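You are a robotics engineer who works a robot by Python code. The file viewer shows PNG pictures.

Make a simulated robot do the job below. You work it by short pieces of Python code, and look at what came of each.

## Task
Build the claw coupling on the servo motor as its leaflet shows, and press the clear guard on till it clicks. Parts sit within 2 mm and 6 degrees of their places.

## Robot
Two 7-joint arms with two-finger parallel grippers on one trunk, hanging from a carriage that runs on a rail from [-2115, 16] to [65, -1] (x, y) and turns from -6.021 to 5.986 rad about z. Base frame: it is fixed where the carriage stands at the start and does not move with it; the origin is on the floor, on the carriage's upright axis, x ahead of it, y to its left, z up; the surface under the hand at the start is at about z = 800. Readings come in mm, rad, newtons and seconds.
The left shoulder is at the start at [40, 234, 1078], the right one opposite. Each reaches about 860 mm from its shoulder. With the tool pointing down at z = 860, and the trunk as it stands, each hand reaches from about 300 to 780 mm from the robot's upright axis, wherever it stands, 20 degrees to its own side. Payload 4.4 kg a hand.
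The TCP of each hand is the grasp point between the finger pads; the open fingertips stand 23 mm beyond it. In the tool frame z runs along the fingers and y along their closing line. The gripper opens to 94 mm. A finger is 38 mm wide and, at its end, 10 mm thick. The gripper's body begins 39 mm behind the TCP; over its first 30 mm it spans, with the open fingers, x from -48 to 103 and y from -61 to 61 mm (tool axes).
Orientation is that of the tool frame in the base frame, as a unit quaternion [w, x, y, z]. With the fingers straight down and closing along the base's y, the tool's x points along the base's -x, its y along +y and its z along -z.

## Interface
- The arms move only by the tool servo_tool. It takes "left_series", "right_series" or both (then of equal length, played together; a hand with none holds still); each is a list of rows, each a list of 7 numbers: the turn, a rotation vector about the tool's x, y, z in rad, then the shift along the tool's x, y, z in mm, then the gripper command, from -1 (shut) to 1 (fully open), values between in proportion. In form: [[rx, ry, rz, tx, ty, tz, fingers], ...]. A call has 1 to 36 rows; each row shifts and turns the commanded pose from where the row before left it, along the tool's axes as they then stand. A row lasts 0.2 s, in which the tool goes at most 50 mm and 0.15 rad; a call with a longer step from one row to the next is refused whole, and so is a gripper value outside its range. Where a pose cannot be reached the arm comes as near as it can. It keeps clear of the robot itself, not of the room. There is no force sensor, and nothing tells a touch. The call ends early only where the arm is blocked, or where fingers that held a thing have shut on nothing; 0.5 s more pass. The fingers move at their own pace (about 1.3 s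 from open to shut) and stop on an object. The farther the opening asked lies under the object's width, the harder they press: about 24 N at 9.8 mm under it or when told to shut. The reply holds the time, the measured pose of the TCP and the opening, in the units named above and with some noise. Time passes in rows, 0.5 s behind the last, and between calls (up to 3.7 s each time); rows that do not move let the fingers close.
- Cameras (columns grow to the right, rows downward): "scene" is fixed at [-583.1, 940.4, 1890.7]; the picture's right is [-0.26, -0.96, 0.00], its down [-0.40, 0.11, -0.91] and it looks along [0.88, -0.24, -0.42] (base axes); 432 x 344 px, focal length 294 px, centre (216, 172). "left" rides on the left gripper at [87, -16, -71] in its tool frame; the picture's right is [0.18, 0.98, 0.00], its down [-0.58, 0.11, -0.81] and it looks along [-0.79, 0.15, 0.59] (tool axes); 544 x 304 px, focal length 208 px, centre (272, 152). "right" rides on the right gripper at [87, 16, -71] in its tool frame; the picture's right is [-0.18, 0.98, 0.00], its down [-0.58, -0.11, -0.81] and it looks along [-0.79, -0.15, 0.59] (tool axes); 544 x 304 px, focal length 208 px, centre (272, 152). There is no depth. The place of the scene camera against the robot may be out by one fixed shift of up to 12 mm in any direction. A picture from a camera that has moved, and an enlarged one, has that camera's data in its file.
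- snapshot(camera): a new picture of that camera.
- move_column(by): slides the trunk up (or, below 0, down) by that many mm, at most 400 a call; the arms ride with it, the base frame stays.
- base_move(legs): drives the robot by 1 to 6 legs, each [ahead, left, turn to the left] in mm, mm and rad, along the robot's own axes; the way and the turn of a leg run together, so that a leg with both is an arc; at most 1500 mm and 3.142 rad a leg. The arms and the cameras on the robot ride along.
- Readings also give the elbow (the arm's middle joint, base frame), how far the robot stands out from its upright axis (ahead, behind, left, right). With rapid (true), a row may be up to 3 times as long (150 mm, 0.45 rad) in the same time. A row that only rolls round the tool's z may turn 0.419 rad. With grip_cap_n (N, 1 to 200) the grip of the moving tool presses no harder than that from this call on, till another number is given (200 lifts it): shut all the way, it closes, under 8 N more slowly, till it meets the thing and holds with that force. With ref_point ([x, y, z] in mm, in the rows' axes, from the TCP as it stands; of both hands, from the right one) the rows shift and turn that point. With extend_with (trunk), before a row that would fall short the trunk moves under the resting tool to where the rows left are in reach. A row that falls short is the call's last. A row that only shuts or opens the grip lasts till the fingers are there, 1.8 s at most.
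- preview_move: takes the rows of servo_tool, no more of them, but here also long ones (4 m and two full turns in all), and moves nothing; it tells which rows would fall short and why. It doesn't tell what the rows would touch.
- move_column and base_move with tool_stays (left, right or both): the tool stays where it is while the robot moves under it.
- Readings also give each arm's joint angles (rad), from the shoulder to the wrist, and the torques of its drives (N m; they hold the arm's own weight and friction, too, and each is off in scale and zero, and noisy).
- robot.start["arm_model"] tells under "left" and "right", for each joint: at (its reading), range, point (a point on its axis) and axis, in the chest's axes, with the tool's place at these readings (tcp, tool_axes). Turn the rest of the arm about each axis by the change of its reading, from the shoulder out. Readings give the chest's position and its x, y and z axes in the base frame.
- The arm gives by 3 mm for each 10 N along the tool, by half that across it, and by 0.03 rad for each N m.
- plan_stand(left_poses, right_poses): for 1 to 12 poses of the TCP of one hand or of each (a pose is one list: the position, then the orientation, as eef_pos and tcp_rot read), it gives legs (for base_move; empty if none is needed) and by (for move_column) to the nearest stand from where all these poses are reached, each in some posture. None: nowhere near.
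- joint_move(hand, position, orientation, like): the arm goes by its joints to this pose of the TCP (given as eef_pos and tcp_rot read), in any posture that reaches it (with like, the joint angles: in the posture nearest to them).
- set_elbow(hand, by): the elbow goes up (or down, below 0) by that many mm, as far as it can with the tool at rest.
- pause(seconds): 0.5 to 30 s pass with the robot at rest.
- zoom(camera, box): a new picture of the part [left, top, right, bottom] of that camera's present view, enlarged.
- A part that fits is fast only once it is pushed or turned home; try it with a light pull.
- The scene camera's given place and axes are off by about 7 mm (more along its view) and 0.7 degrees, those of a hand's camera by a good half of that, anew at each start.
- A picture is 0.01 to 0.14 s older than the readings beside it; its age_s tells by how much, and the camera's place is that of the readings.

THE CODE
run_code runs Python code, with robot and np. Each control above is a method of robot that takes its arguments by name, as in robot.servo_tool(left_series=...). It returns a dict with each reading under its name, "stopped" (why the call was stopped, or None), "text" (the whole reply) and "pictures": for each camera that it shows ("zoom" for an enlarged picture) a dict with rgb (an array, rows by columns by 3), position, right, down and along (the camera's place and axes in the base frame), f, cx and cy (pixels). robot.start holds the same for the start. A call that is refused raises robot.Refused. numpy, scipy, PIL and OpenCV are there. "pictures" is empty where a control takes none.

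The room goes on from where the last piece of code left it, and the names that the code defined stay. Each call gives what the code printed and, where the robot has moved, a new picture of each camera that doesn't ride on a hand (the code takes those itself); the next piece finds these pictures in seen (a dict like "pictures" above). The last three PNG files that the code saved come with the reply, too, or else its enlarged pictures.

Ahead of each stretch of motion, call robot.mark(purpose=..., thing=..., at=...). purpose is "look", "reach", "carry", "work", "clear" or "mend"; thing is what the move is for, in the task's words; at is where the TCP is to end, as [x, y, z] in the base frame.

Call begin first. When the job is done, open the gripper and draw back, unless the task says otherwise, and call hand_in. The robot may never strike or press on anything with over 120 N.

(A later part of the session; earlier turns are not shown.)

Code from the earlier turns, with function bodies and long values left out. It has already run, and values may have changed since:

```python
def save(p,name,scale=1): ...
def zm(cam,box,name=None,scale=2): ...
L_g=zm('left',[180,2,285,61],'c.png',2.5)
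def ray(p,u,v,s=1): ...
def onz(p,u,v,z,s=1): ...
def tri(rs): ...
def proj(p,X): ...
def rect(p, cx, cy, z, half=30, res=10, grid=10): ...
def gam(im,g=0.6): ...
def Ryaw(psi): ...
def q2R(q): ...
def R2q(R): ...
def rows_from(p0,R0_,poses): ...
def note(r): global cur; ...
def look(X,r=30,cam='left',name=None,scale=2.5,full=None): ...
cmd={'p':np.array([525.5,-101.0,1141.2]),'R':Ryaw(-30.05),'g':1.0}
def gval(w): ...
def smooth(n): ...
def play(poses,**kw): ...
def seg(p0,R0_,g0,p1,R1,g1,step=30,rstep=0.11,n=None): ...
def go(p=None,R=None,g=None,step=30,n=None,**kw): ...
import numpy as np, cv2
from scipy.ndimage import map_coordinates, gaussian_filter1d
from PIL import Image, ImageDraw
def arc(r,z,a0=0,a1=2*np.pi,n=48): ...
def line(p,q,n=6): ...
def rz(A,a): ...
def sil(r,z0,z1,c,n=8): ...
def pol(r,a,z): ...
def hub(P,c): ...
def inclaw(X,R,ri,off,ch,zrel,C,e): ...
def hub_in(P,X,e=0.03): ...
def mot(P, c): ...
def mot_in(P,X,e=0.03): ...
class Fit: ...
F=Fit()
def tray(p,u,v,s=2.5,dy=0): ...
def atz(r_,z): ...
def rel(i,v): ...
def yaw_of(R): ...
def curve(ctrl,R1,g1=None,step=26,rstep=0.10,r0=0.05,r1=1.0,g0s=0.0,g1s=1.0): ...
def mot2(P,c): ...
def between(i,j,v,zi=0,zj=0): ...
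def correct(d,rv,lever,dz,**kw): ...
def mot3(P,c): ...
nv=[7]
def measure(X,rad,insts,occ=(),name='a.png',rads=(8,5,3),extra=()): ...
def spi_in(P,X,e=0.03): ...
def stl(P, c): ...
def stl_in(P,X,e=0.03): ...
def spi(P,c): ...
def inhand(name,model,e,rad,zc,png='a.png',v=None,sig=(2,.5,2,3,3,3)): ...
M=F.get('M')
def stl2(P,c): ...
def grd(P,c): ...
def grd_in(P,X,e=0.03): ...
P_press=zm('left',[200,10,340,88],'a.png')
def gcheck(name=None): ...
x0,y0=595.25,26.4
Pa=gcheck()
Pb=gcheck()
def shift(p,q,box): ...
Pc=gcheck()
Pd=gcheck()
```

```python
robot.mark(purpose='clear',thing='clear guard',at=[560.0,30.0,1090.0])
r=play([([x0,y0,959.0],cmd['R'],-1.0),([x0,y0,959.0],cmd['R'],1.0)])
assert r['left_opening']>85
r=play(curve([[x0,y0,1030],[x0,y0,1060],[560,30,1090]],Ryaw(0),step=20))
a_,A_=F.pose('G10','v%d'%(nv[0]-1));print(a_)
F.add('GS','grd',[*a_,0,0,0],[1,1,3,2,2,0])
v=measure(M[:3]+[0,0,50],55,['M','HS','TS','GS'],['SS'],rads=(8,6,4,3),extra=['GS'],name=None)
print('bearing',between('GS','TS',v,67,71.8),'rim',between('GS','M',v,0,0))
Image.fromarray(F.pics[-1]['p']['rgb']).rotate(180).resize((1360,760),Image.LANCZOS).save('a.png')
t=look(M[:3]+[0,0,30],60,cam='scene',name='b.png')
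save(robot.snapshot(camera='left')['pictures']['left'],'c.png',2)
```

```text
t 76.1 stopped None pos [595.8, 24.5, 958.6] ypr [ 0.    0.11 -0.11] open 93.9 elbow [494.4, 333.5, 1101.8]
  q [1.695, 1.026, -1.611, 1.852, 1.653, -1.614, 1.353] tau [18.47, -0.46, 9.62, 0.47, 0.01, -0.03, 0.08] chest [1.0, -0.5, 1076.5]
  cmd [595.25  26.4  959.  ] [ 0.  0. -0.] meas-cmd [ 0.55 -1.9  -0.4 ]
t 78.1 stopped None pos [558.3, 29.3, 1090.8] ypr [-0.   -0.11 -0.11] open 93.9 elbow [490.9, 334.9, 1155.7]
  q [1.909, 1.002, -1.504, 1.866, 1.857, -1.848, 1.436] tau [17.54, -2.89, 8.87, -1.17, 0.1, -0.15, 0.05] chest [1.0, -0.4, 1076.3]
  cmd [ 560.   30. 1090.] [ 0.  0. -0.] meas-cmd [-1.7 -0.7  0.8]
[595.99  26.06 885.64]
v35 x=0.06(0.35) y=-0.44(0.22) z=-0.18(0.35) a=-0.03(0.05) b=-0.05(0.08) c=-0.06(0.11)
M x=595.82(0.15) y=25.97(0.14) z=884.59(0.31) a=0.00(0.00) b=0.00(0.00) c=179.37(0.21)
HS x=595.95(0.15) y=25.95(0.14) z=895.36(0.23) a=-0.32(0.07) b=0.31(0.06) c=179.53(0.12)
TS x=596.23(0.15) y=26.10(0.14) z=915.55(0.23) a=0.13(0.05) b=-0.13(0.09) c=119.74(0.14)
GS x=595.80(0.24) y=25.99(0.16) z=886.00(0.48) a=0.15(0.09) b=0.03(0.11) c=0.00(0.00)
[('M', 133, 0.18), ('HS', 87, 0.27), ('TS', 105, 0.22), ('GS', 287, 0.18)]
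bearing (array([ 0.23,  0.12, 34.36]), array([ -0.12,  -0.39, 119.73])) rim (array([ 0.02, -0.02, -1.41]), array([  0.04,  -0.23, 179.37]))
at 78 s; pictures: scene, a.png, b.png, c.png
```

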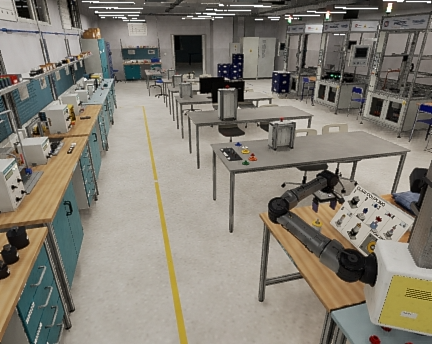

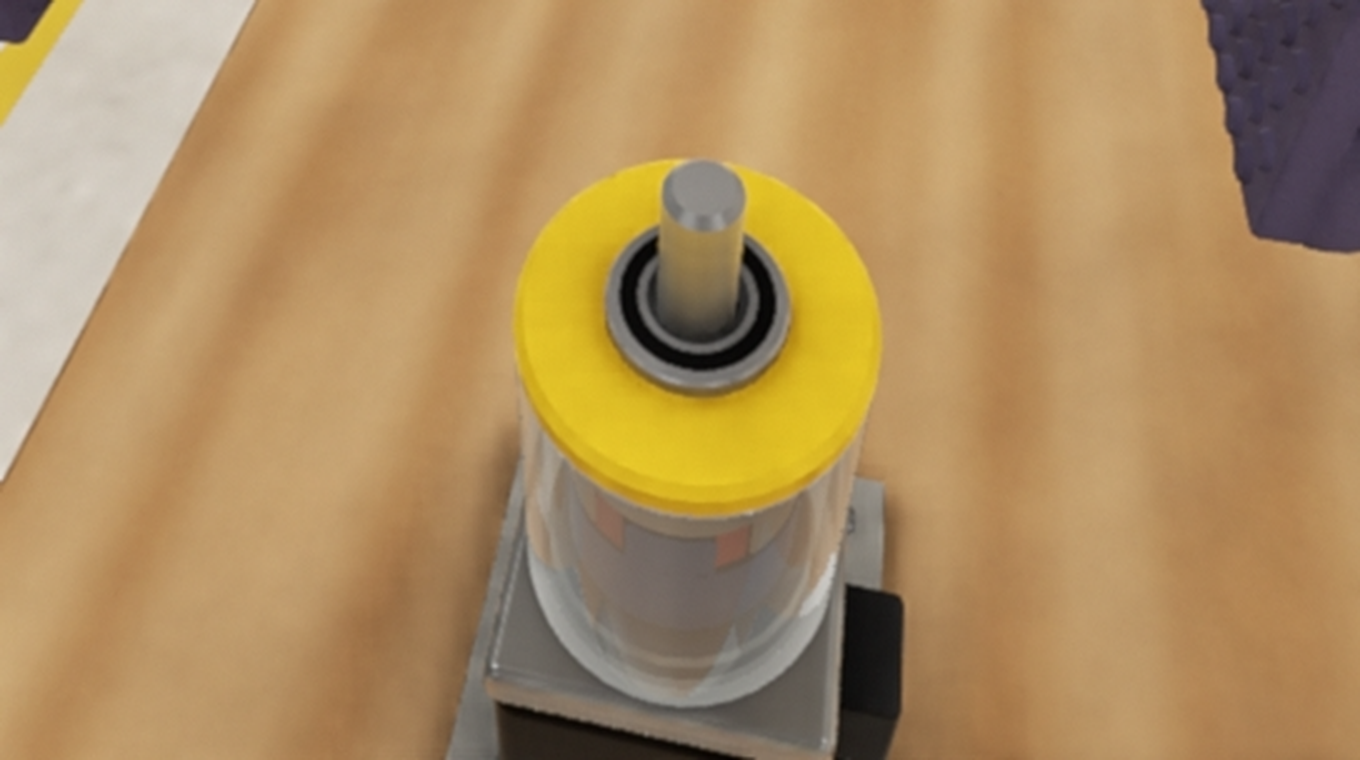

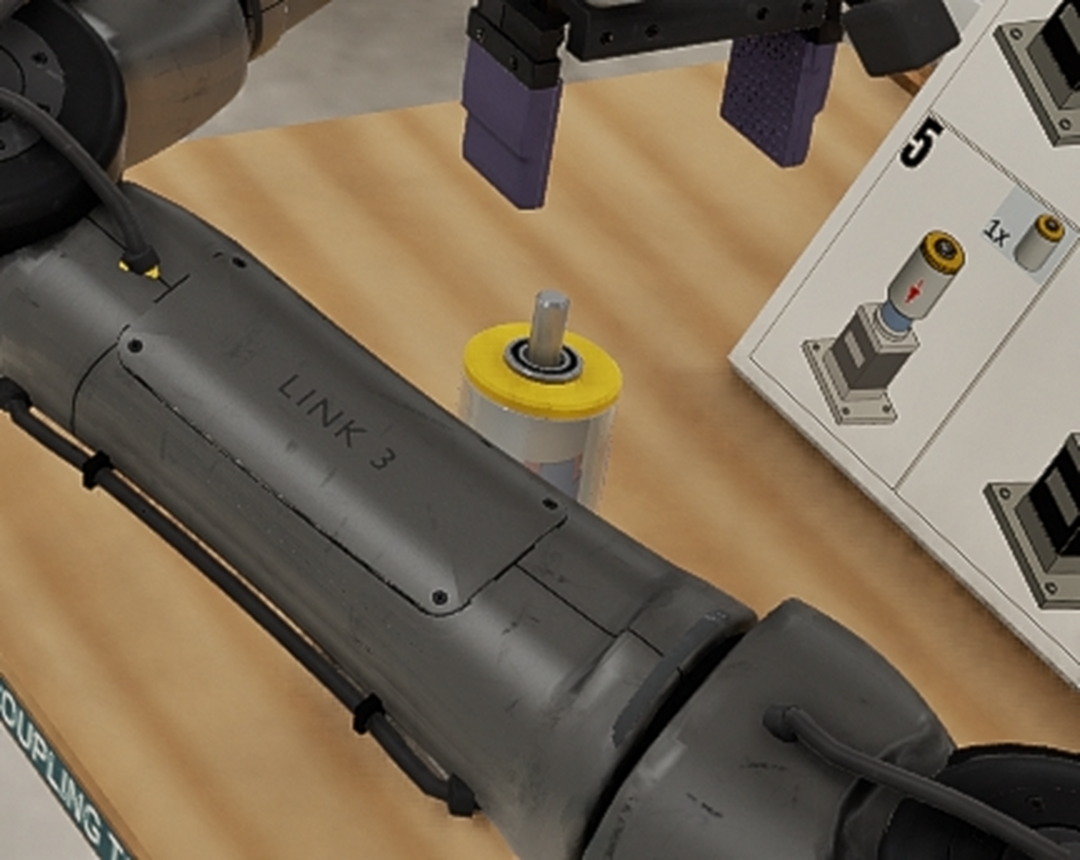

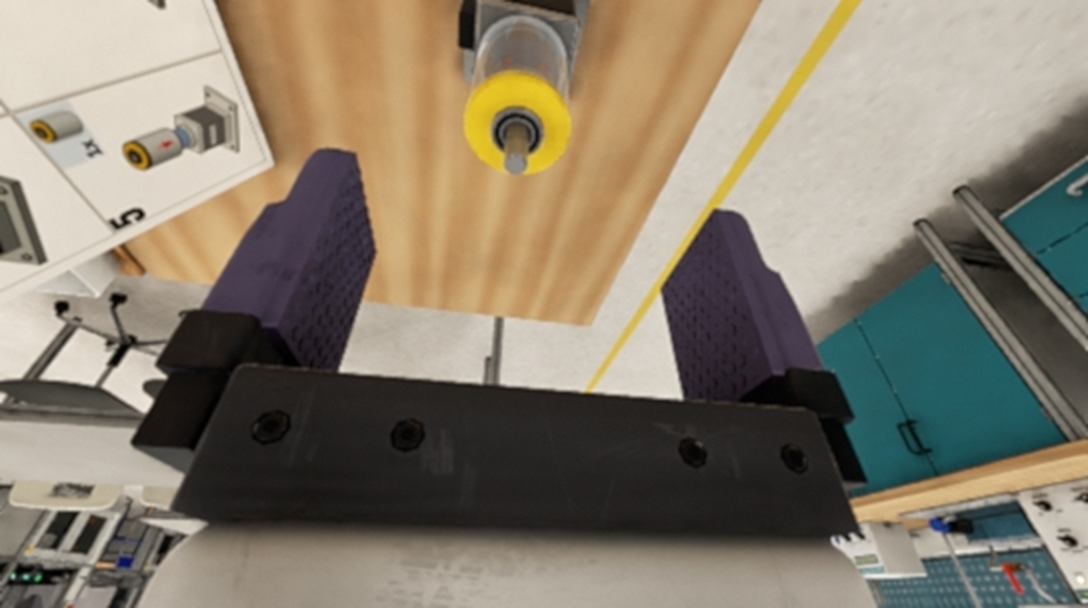

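```python
pa=look(M[:3]+[0,0,80],30);pb=look(M[:3]+[-15,0,5],26)
k2=F.pic(v,pa,['TS','GS'],96);k3=F.pic(v,pb,['M','GS'],96,['SS','HS','TS'])
F.run([k2,k3],(4,3,2,2),free=[v,'GS'],only=True)
print('free',between('GS','TS',v,67,71.8),between('GS','M',v,0,0));F.show('GS')
F.over(k2,'a.png');F.over(k3,'b.png')
F.run([k2,k3],(2,2))
print('all',between('GS','TS',v,67,71.8),between('GS','M',v,0,0));F.show('GS','grd','G0','T0','H0','mot')
for n,vv in [('G5','v29'),('G7','v31'),('G8','v32'),('G10','v34')]: print(n,between(n,'TS',vv,67,71.8)[0],between(n,'M',vv,0,0)[0])
```

```text
free (array([ 0.15,  0.09, 34.52]), array([ -0.12,  -0.45, 119.73])) (array([-0.04, -0.08, -1.25]), array([  0.08,  -0.29, 179.37]))
GS x=595.86(0.09) y=26.05(0.04) z=885.83(0.24) a=0.19(0.04) b=0.05(0.06) c=0.00(0.00)
all (array([ 0.16,  0.09, 34.47]), array([ -0.15,  -0.48, 119.72])) (array([-0.02, -0.07, -1.29]), array([  0.05,  -0.29, 179.37]))
GS x=595.84(0.20) y=26.04(0.14) z=885.89(0.37) a=0.19(0.05) b=0.03(0.08) c=0.00(0.00)
grd R=27.85(0.04) Ri=24.40(0.00) z1=66.61(0.11) Rc=28.01(0.04) z2=70.45(0.11) cc=1.51(0.01) z4=75.10(0.12) r1=14.00(0.00) r2=11.81(0.02) r3=9.12(0.02) rb=6.30(0.00) zb=74.00(0.00)
G0 x=594.88(0.28) y=129.77(0.23) z=799.62(0.27) a=0.00(0.00) b=0.00(0.00) c=0.00(0.00)
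T0 x=468.34(0.43) y=-18.70(0.46) z=799.62(0.28) a=0.00(0.00) b=0.00(0.00) c=94.95(0.23)
H0 x=683.05(0.34) y=-136.37(0.29) z=799.82(0.36) a=0.00(0.00) b=0.00(0.00) c=91.42(0.11)
mot w=29.97(0.05) rb=23.89(0.03) hb=6.20(0.20) rc=9.02(0.03) hc=9.89(0.20) rs=6.99(0.02) hs=28.14(0.20) fd=5.04(0.02) ch=1.15(0.02) da=0.07(0.19) rr=1.73(0.27) cb=1.06(0.01) ft=7.88(0.40)
G5 [ 0.01 -0.05 34.74] [-0.21 -0.06 -1.02]
G7 [ 0.07 -0.05 33.58] [-0.4  -0.23 -2.18]
G8 [ 0.11  0.13 34.6 ] [-0.12 -0.05 -1.16]
G10 [ 0.12  0.13 34.57] [-0.1  -0.05 -1.19]
at 78 s; pictures: a.png, b.png
```

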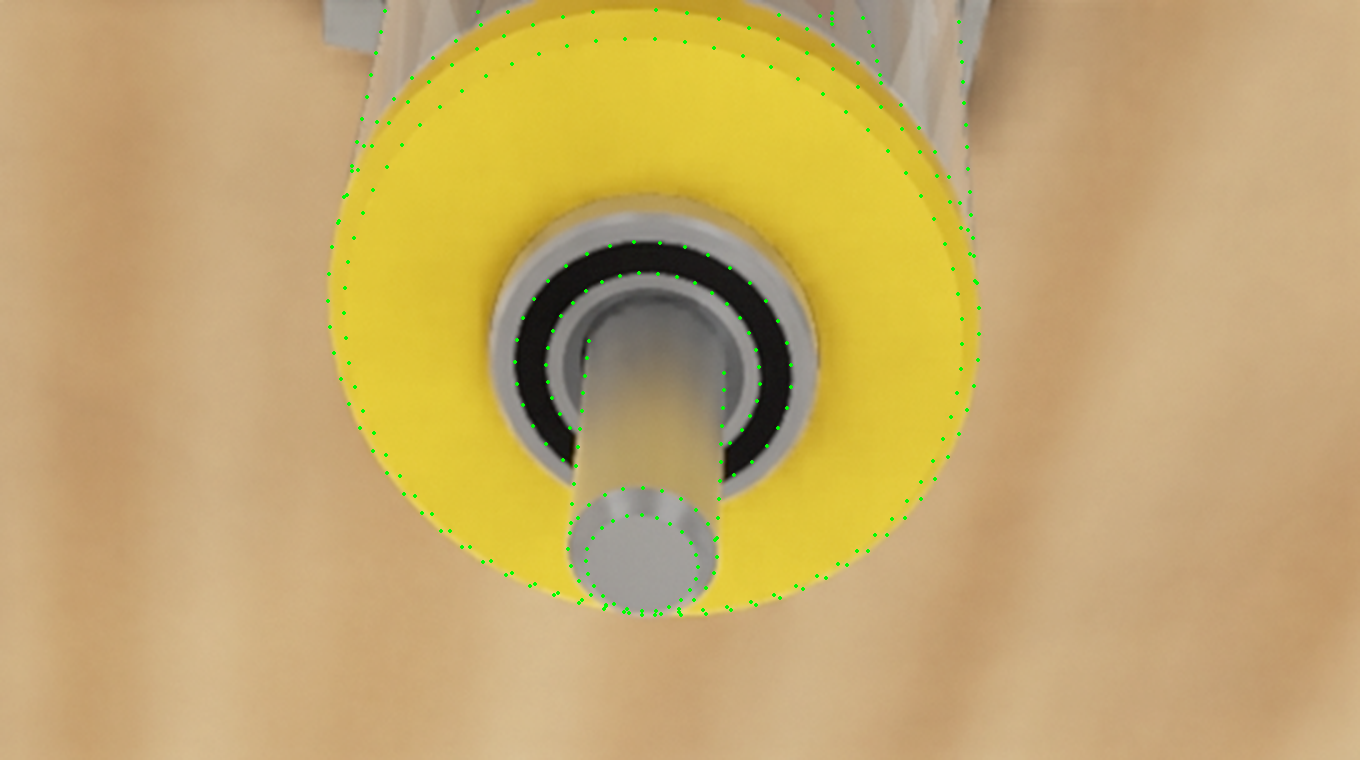

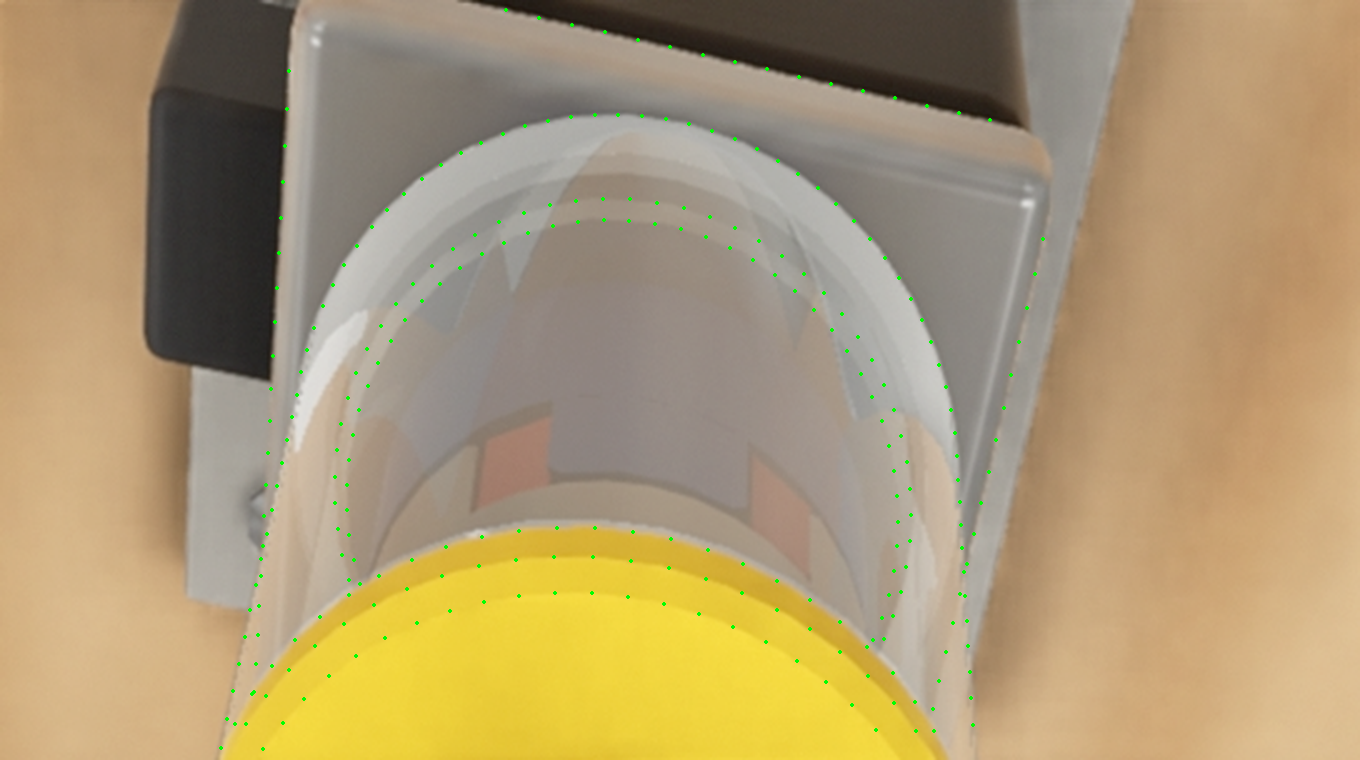

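```python
for n in ('G0','T0','S0'): F.prior[n+'.z']=(799.8,5)
def gcap(P,c):
    A=grd(P,c);A[:128,:3]=[0,0,P['grd.z1']+1];A[:128,0]=20;return A
new=[]
for vv,occ,w_ in [('v16',['M','HS','SS'],60),('v22',['M','HS','SS','TS'],80),('v9',['M','H3'],41)]:
    kk=[i for i,q in enumerate(F.pics) if q['v']==vv][0]
    new.append(F.pic(vv,F.pics[kk]['p'],['G0'],w_,occ))
for it in range(3):
    for k in new:
        F.match(k,3);idx,m,n_,w_=F.pics[k]['obs']['G0'];s_=idx>=200;F.pics[k]['obs']['G0']=(idx[s_],m[s_],n_[s_],w_[s_])
    F.solve()
F.show('M','G0','T0','H0','S0','GS','grd','mot','he');print(between('GS','M',v,0,0))
F.over(new[0],'a.png');F.over(new[1],'b.png')
q=F.fix('v0',L_g)
Image.fromarray(gam(L_g['rgb'][0:130,190:400],1.0)).resize((1260,780),Image.LANCZOS).save('c.png')
```

```text
M x=595.84(0.15) y=25.99(0.13) z=884.61(0.31) a=0.00(0.00) b=0.00(0.00) c=179.35(0.21)
G0 x=594.64(0.24) y=129.87(0.20) z=800.20(0.33) a=0.00(0.00) b=0.00(0.00) c=0.00(0.00)
T0 x=468.36(0.43) y=-18.65(0.46) z=799.50(0.48) a=0.00(0.00) b=0.00(0.00) c=94.95(0.22)
H0 x=683.10(0.33) y=-136.40(0.28) z=799.79(0.36) a=0.00(0.00) b=0.00(0.00) c=91.42(0.11)
S0 x=549.28(0.42) y=-85.50(0.45) z=799.21(0.51) a=0.00(0.00) b=0.00(0.00) c=161.75(0.13)
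GS x=595.69(0.19) y=26.04(0.14) z=886.25(0.40) a=0.19(0.05) b=0.03(0.07) c=0.00(0.00)
grd R=27.81(0.04) Ri=24.40(0.00) z1=66.53(0.12) Rc=27.97(0.04) z2=70.37(0.12) cc=1.50(0.01) z4=75.01(0.13) r1=14.00(0.00) r2=11.81(0.02) r3=9.11(0.02) rb=6.30(0.00) zb=74.00(0.00)
mot w=29.98(0.05) rb=23.90(0.03) hb=6.18(0.19) rc=9.02(0.02) hc=9.88(0.20) rs=6.99(0.02) hs=28.14(0.20) fd=5.04(0.02) ch=1.15(0.02) da=0.07(0.19) rr=1.76(0.27) cb=1.06(0.01) ft=7.92(0.39)
he x=0.26(0.17) y=2.61(0.16) z=3.03(0.26) a=-0.10(0.03) b=-0.37(0.04) c=0.12(0.09)
(array([ 0.16, -0.04, -1.65]), array([  0.04,  -0.29, 179.35]))
at 78 s; pictures: a.png, b.png, c.png
```

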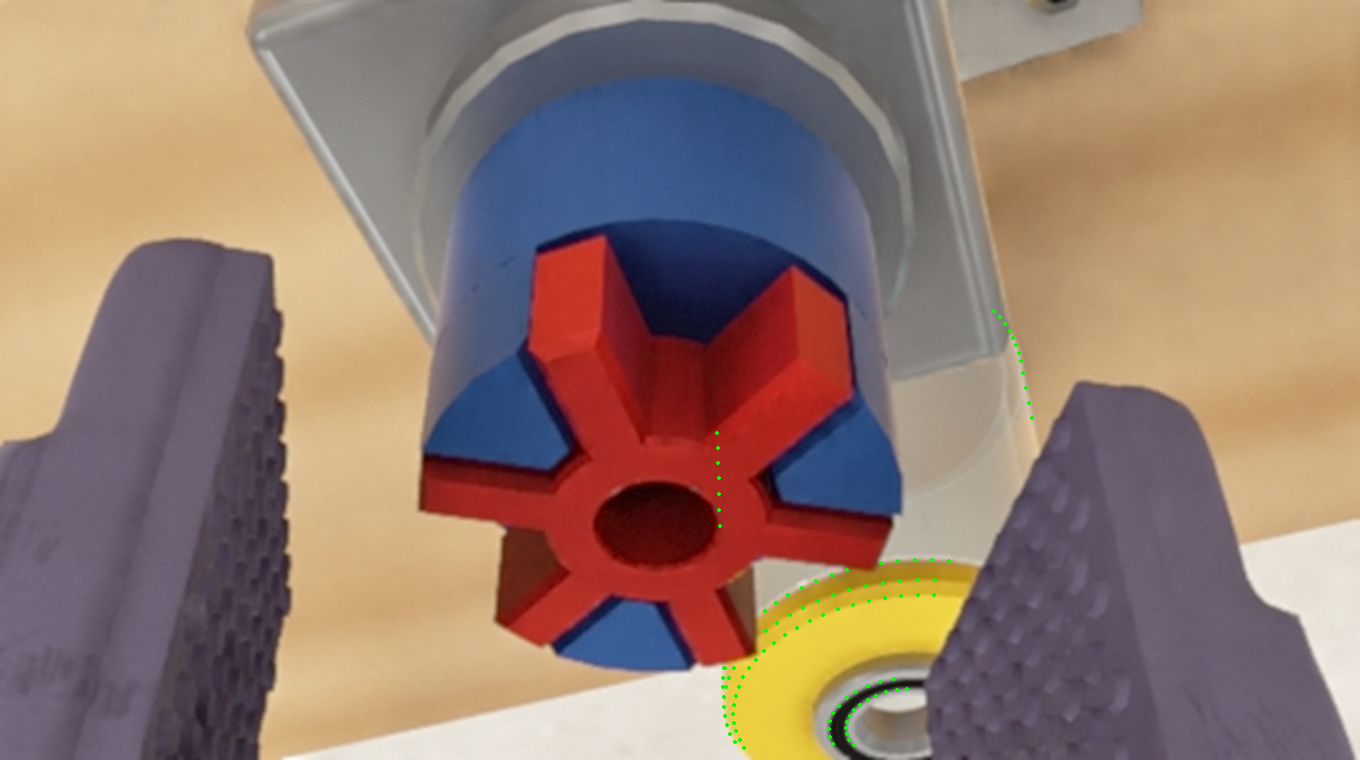

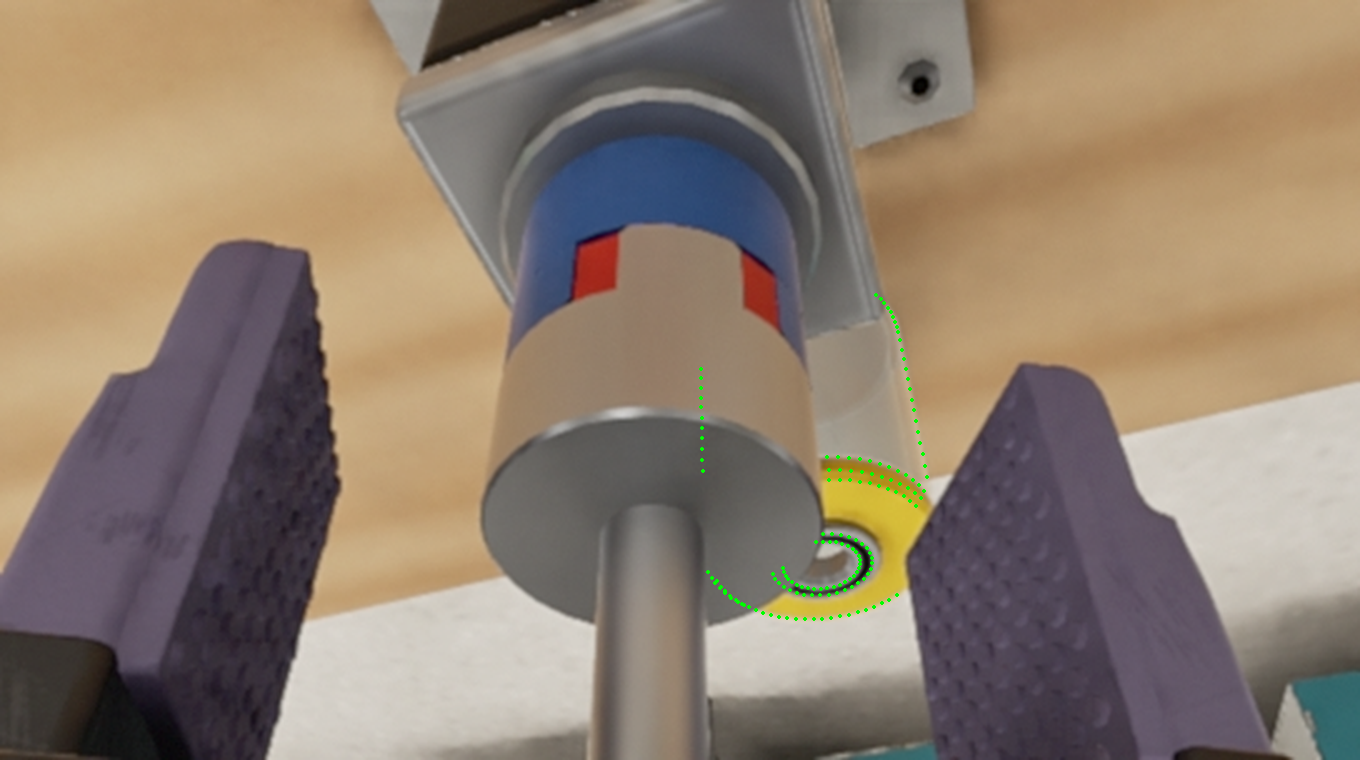

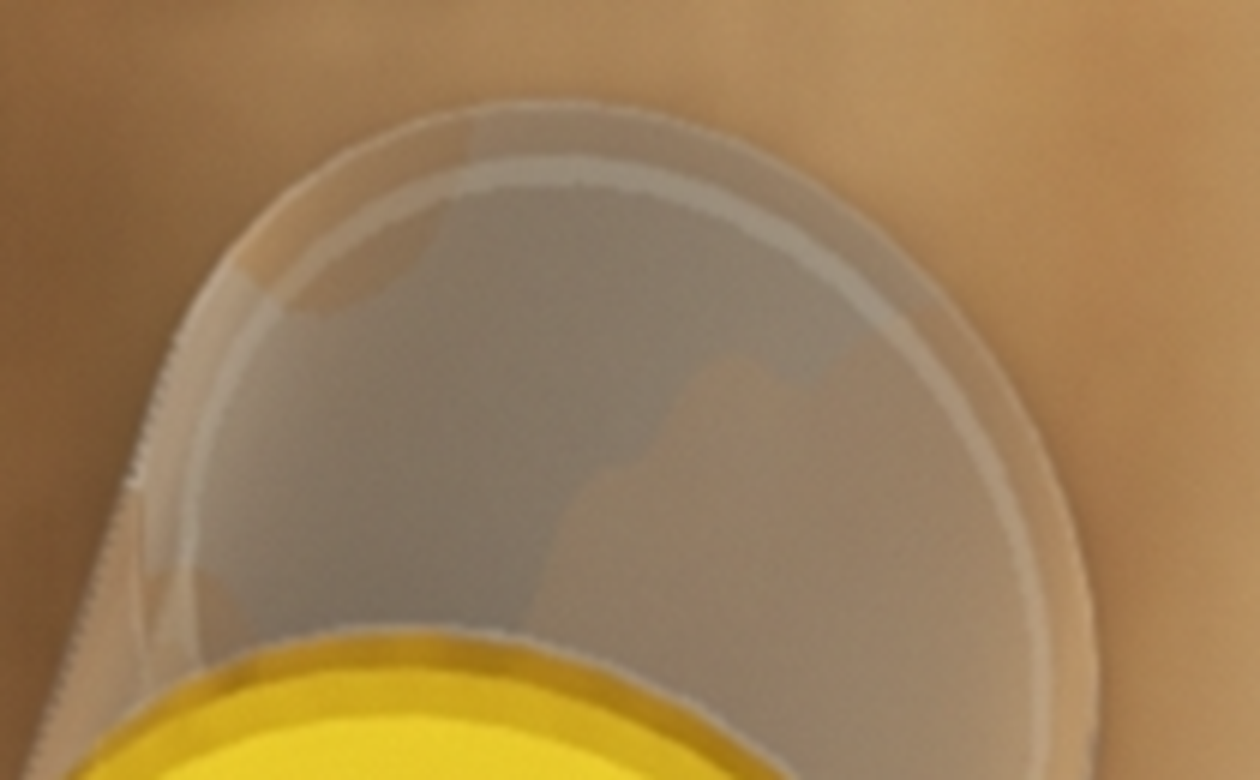

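```python
M=F.get('M')
for k in (3,7,10):
    q=F.pics[k];p=F.fix(q['v'],q['p']);im=np.asarray(p['rgb'],float).mean(2)
    az=np.arctan2(p['position'][1]-M[1],p['position'][0]-M[0]);A=az+np.radians(np.linspace(-35,35,60));zs=np.arange(-3,9,.1);pr=[]
    for z in zs:
        uv=proj(p,np.c_[M[0]+F.P['mot.rb']*np.cos(A),M[1]+F.P['mot.rb']*np.sin(A),np.full(60,M[2]+z)])-.5
        pr.append(map_coordinates(im,[uv[:,1],uv[:,0]],order=1).mean())
    g=np.abs(gaussian_filter1d(np.array(pr),2,order=1));print(q['v'],'boss foot',zs[:60][g[:60].argmax()],round(g[:60].max(),2),'boss edge',zs[70:][g[70:].argmax()])
print('rise: blue hub',F.P['HS.z']-F.P['H0.z'],'steel',F.P['TS.z']-F.P['T0.z'],'guard',F.P['GS.z']-F.P['G0.z'],[F.pose(n,vv)[0][2]-F.P['G0.z'] for n,vv in [('G5','v29'),('G7','v31'),('G8','v32'),('G10','v34')]])
print('hub face over flange',F.P['HS.z']+F.P['hub.H']-M[2])
```

```text
v0 boss foot 1.2000000000000037 1.32 boss edge 6.1000000000000085
v5 boss foot -2.4999999999999996 0.26 boss edge 6.1000000000000085
v6 boss foot 1.3000000000000043 0.29 boss edge 6.1000000000000085
rise: blue hub 95.57964247832467 steel 115.98840163106513 guard 86.04934355860871 [np.float64(85.5741420312562), np.float64(86.74880430551832), np.float64(85.72477405180689), np.float64(85.75738018149093)]
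hub face over flange 30.23243547699849
at 78 s; pictures: none, as the robot has not moved
```

Request:
hand_in()

```text
Handed in.
```

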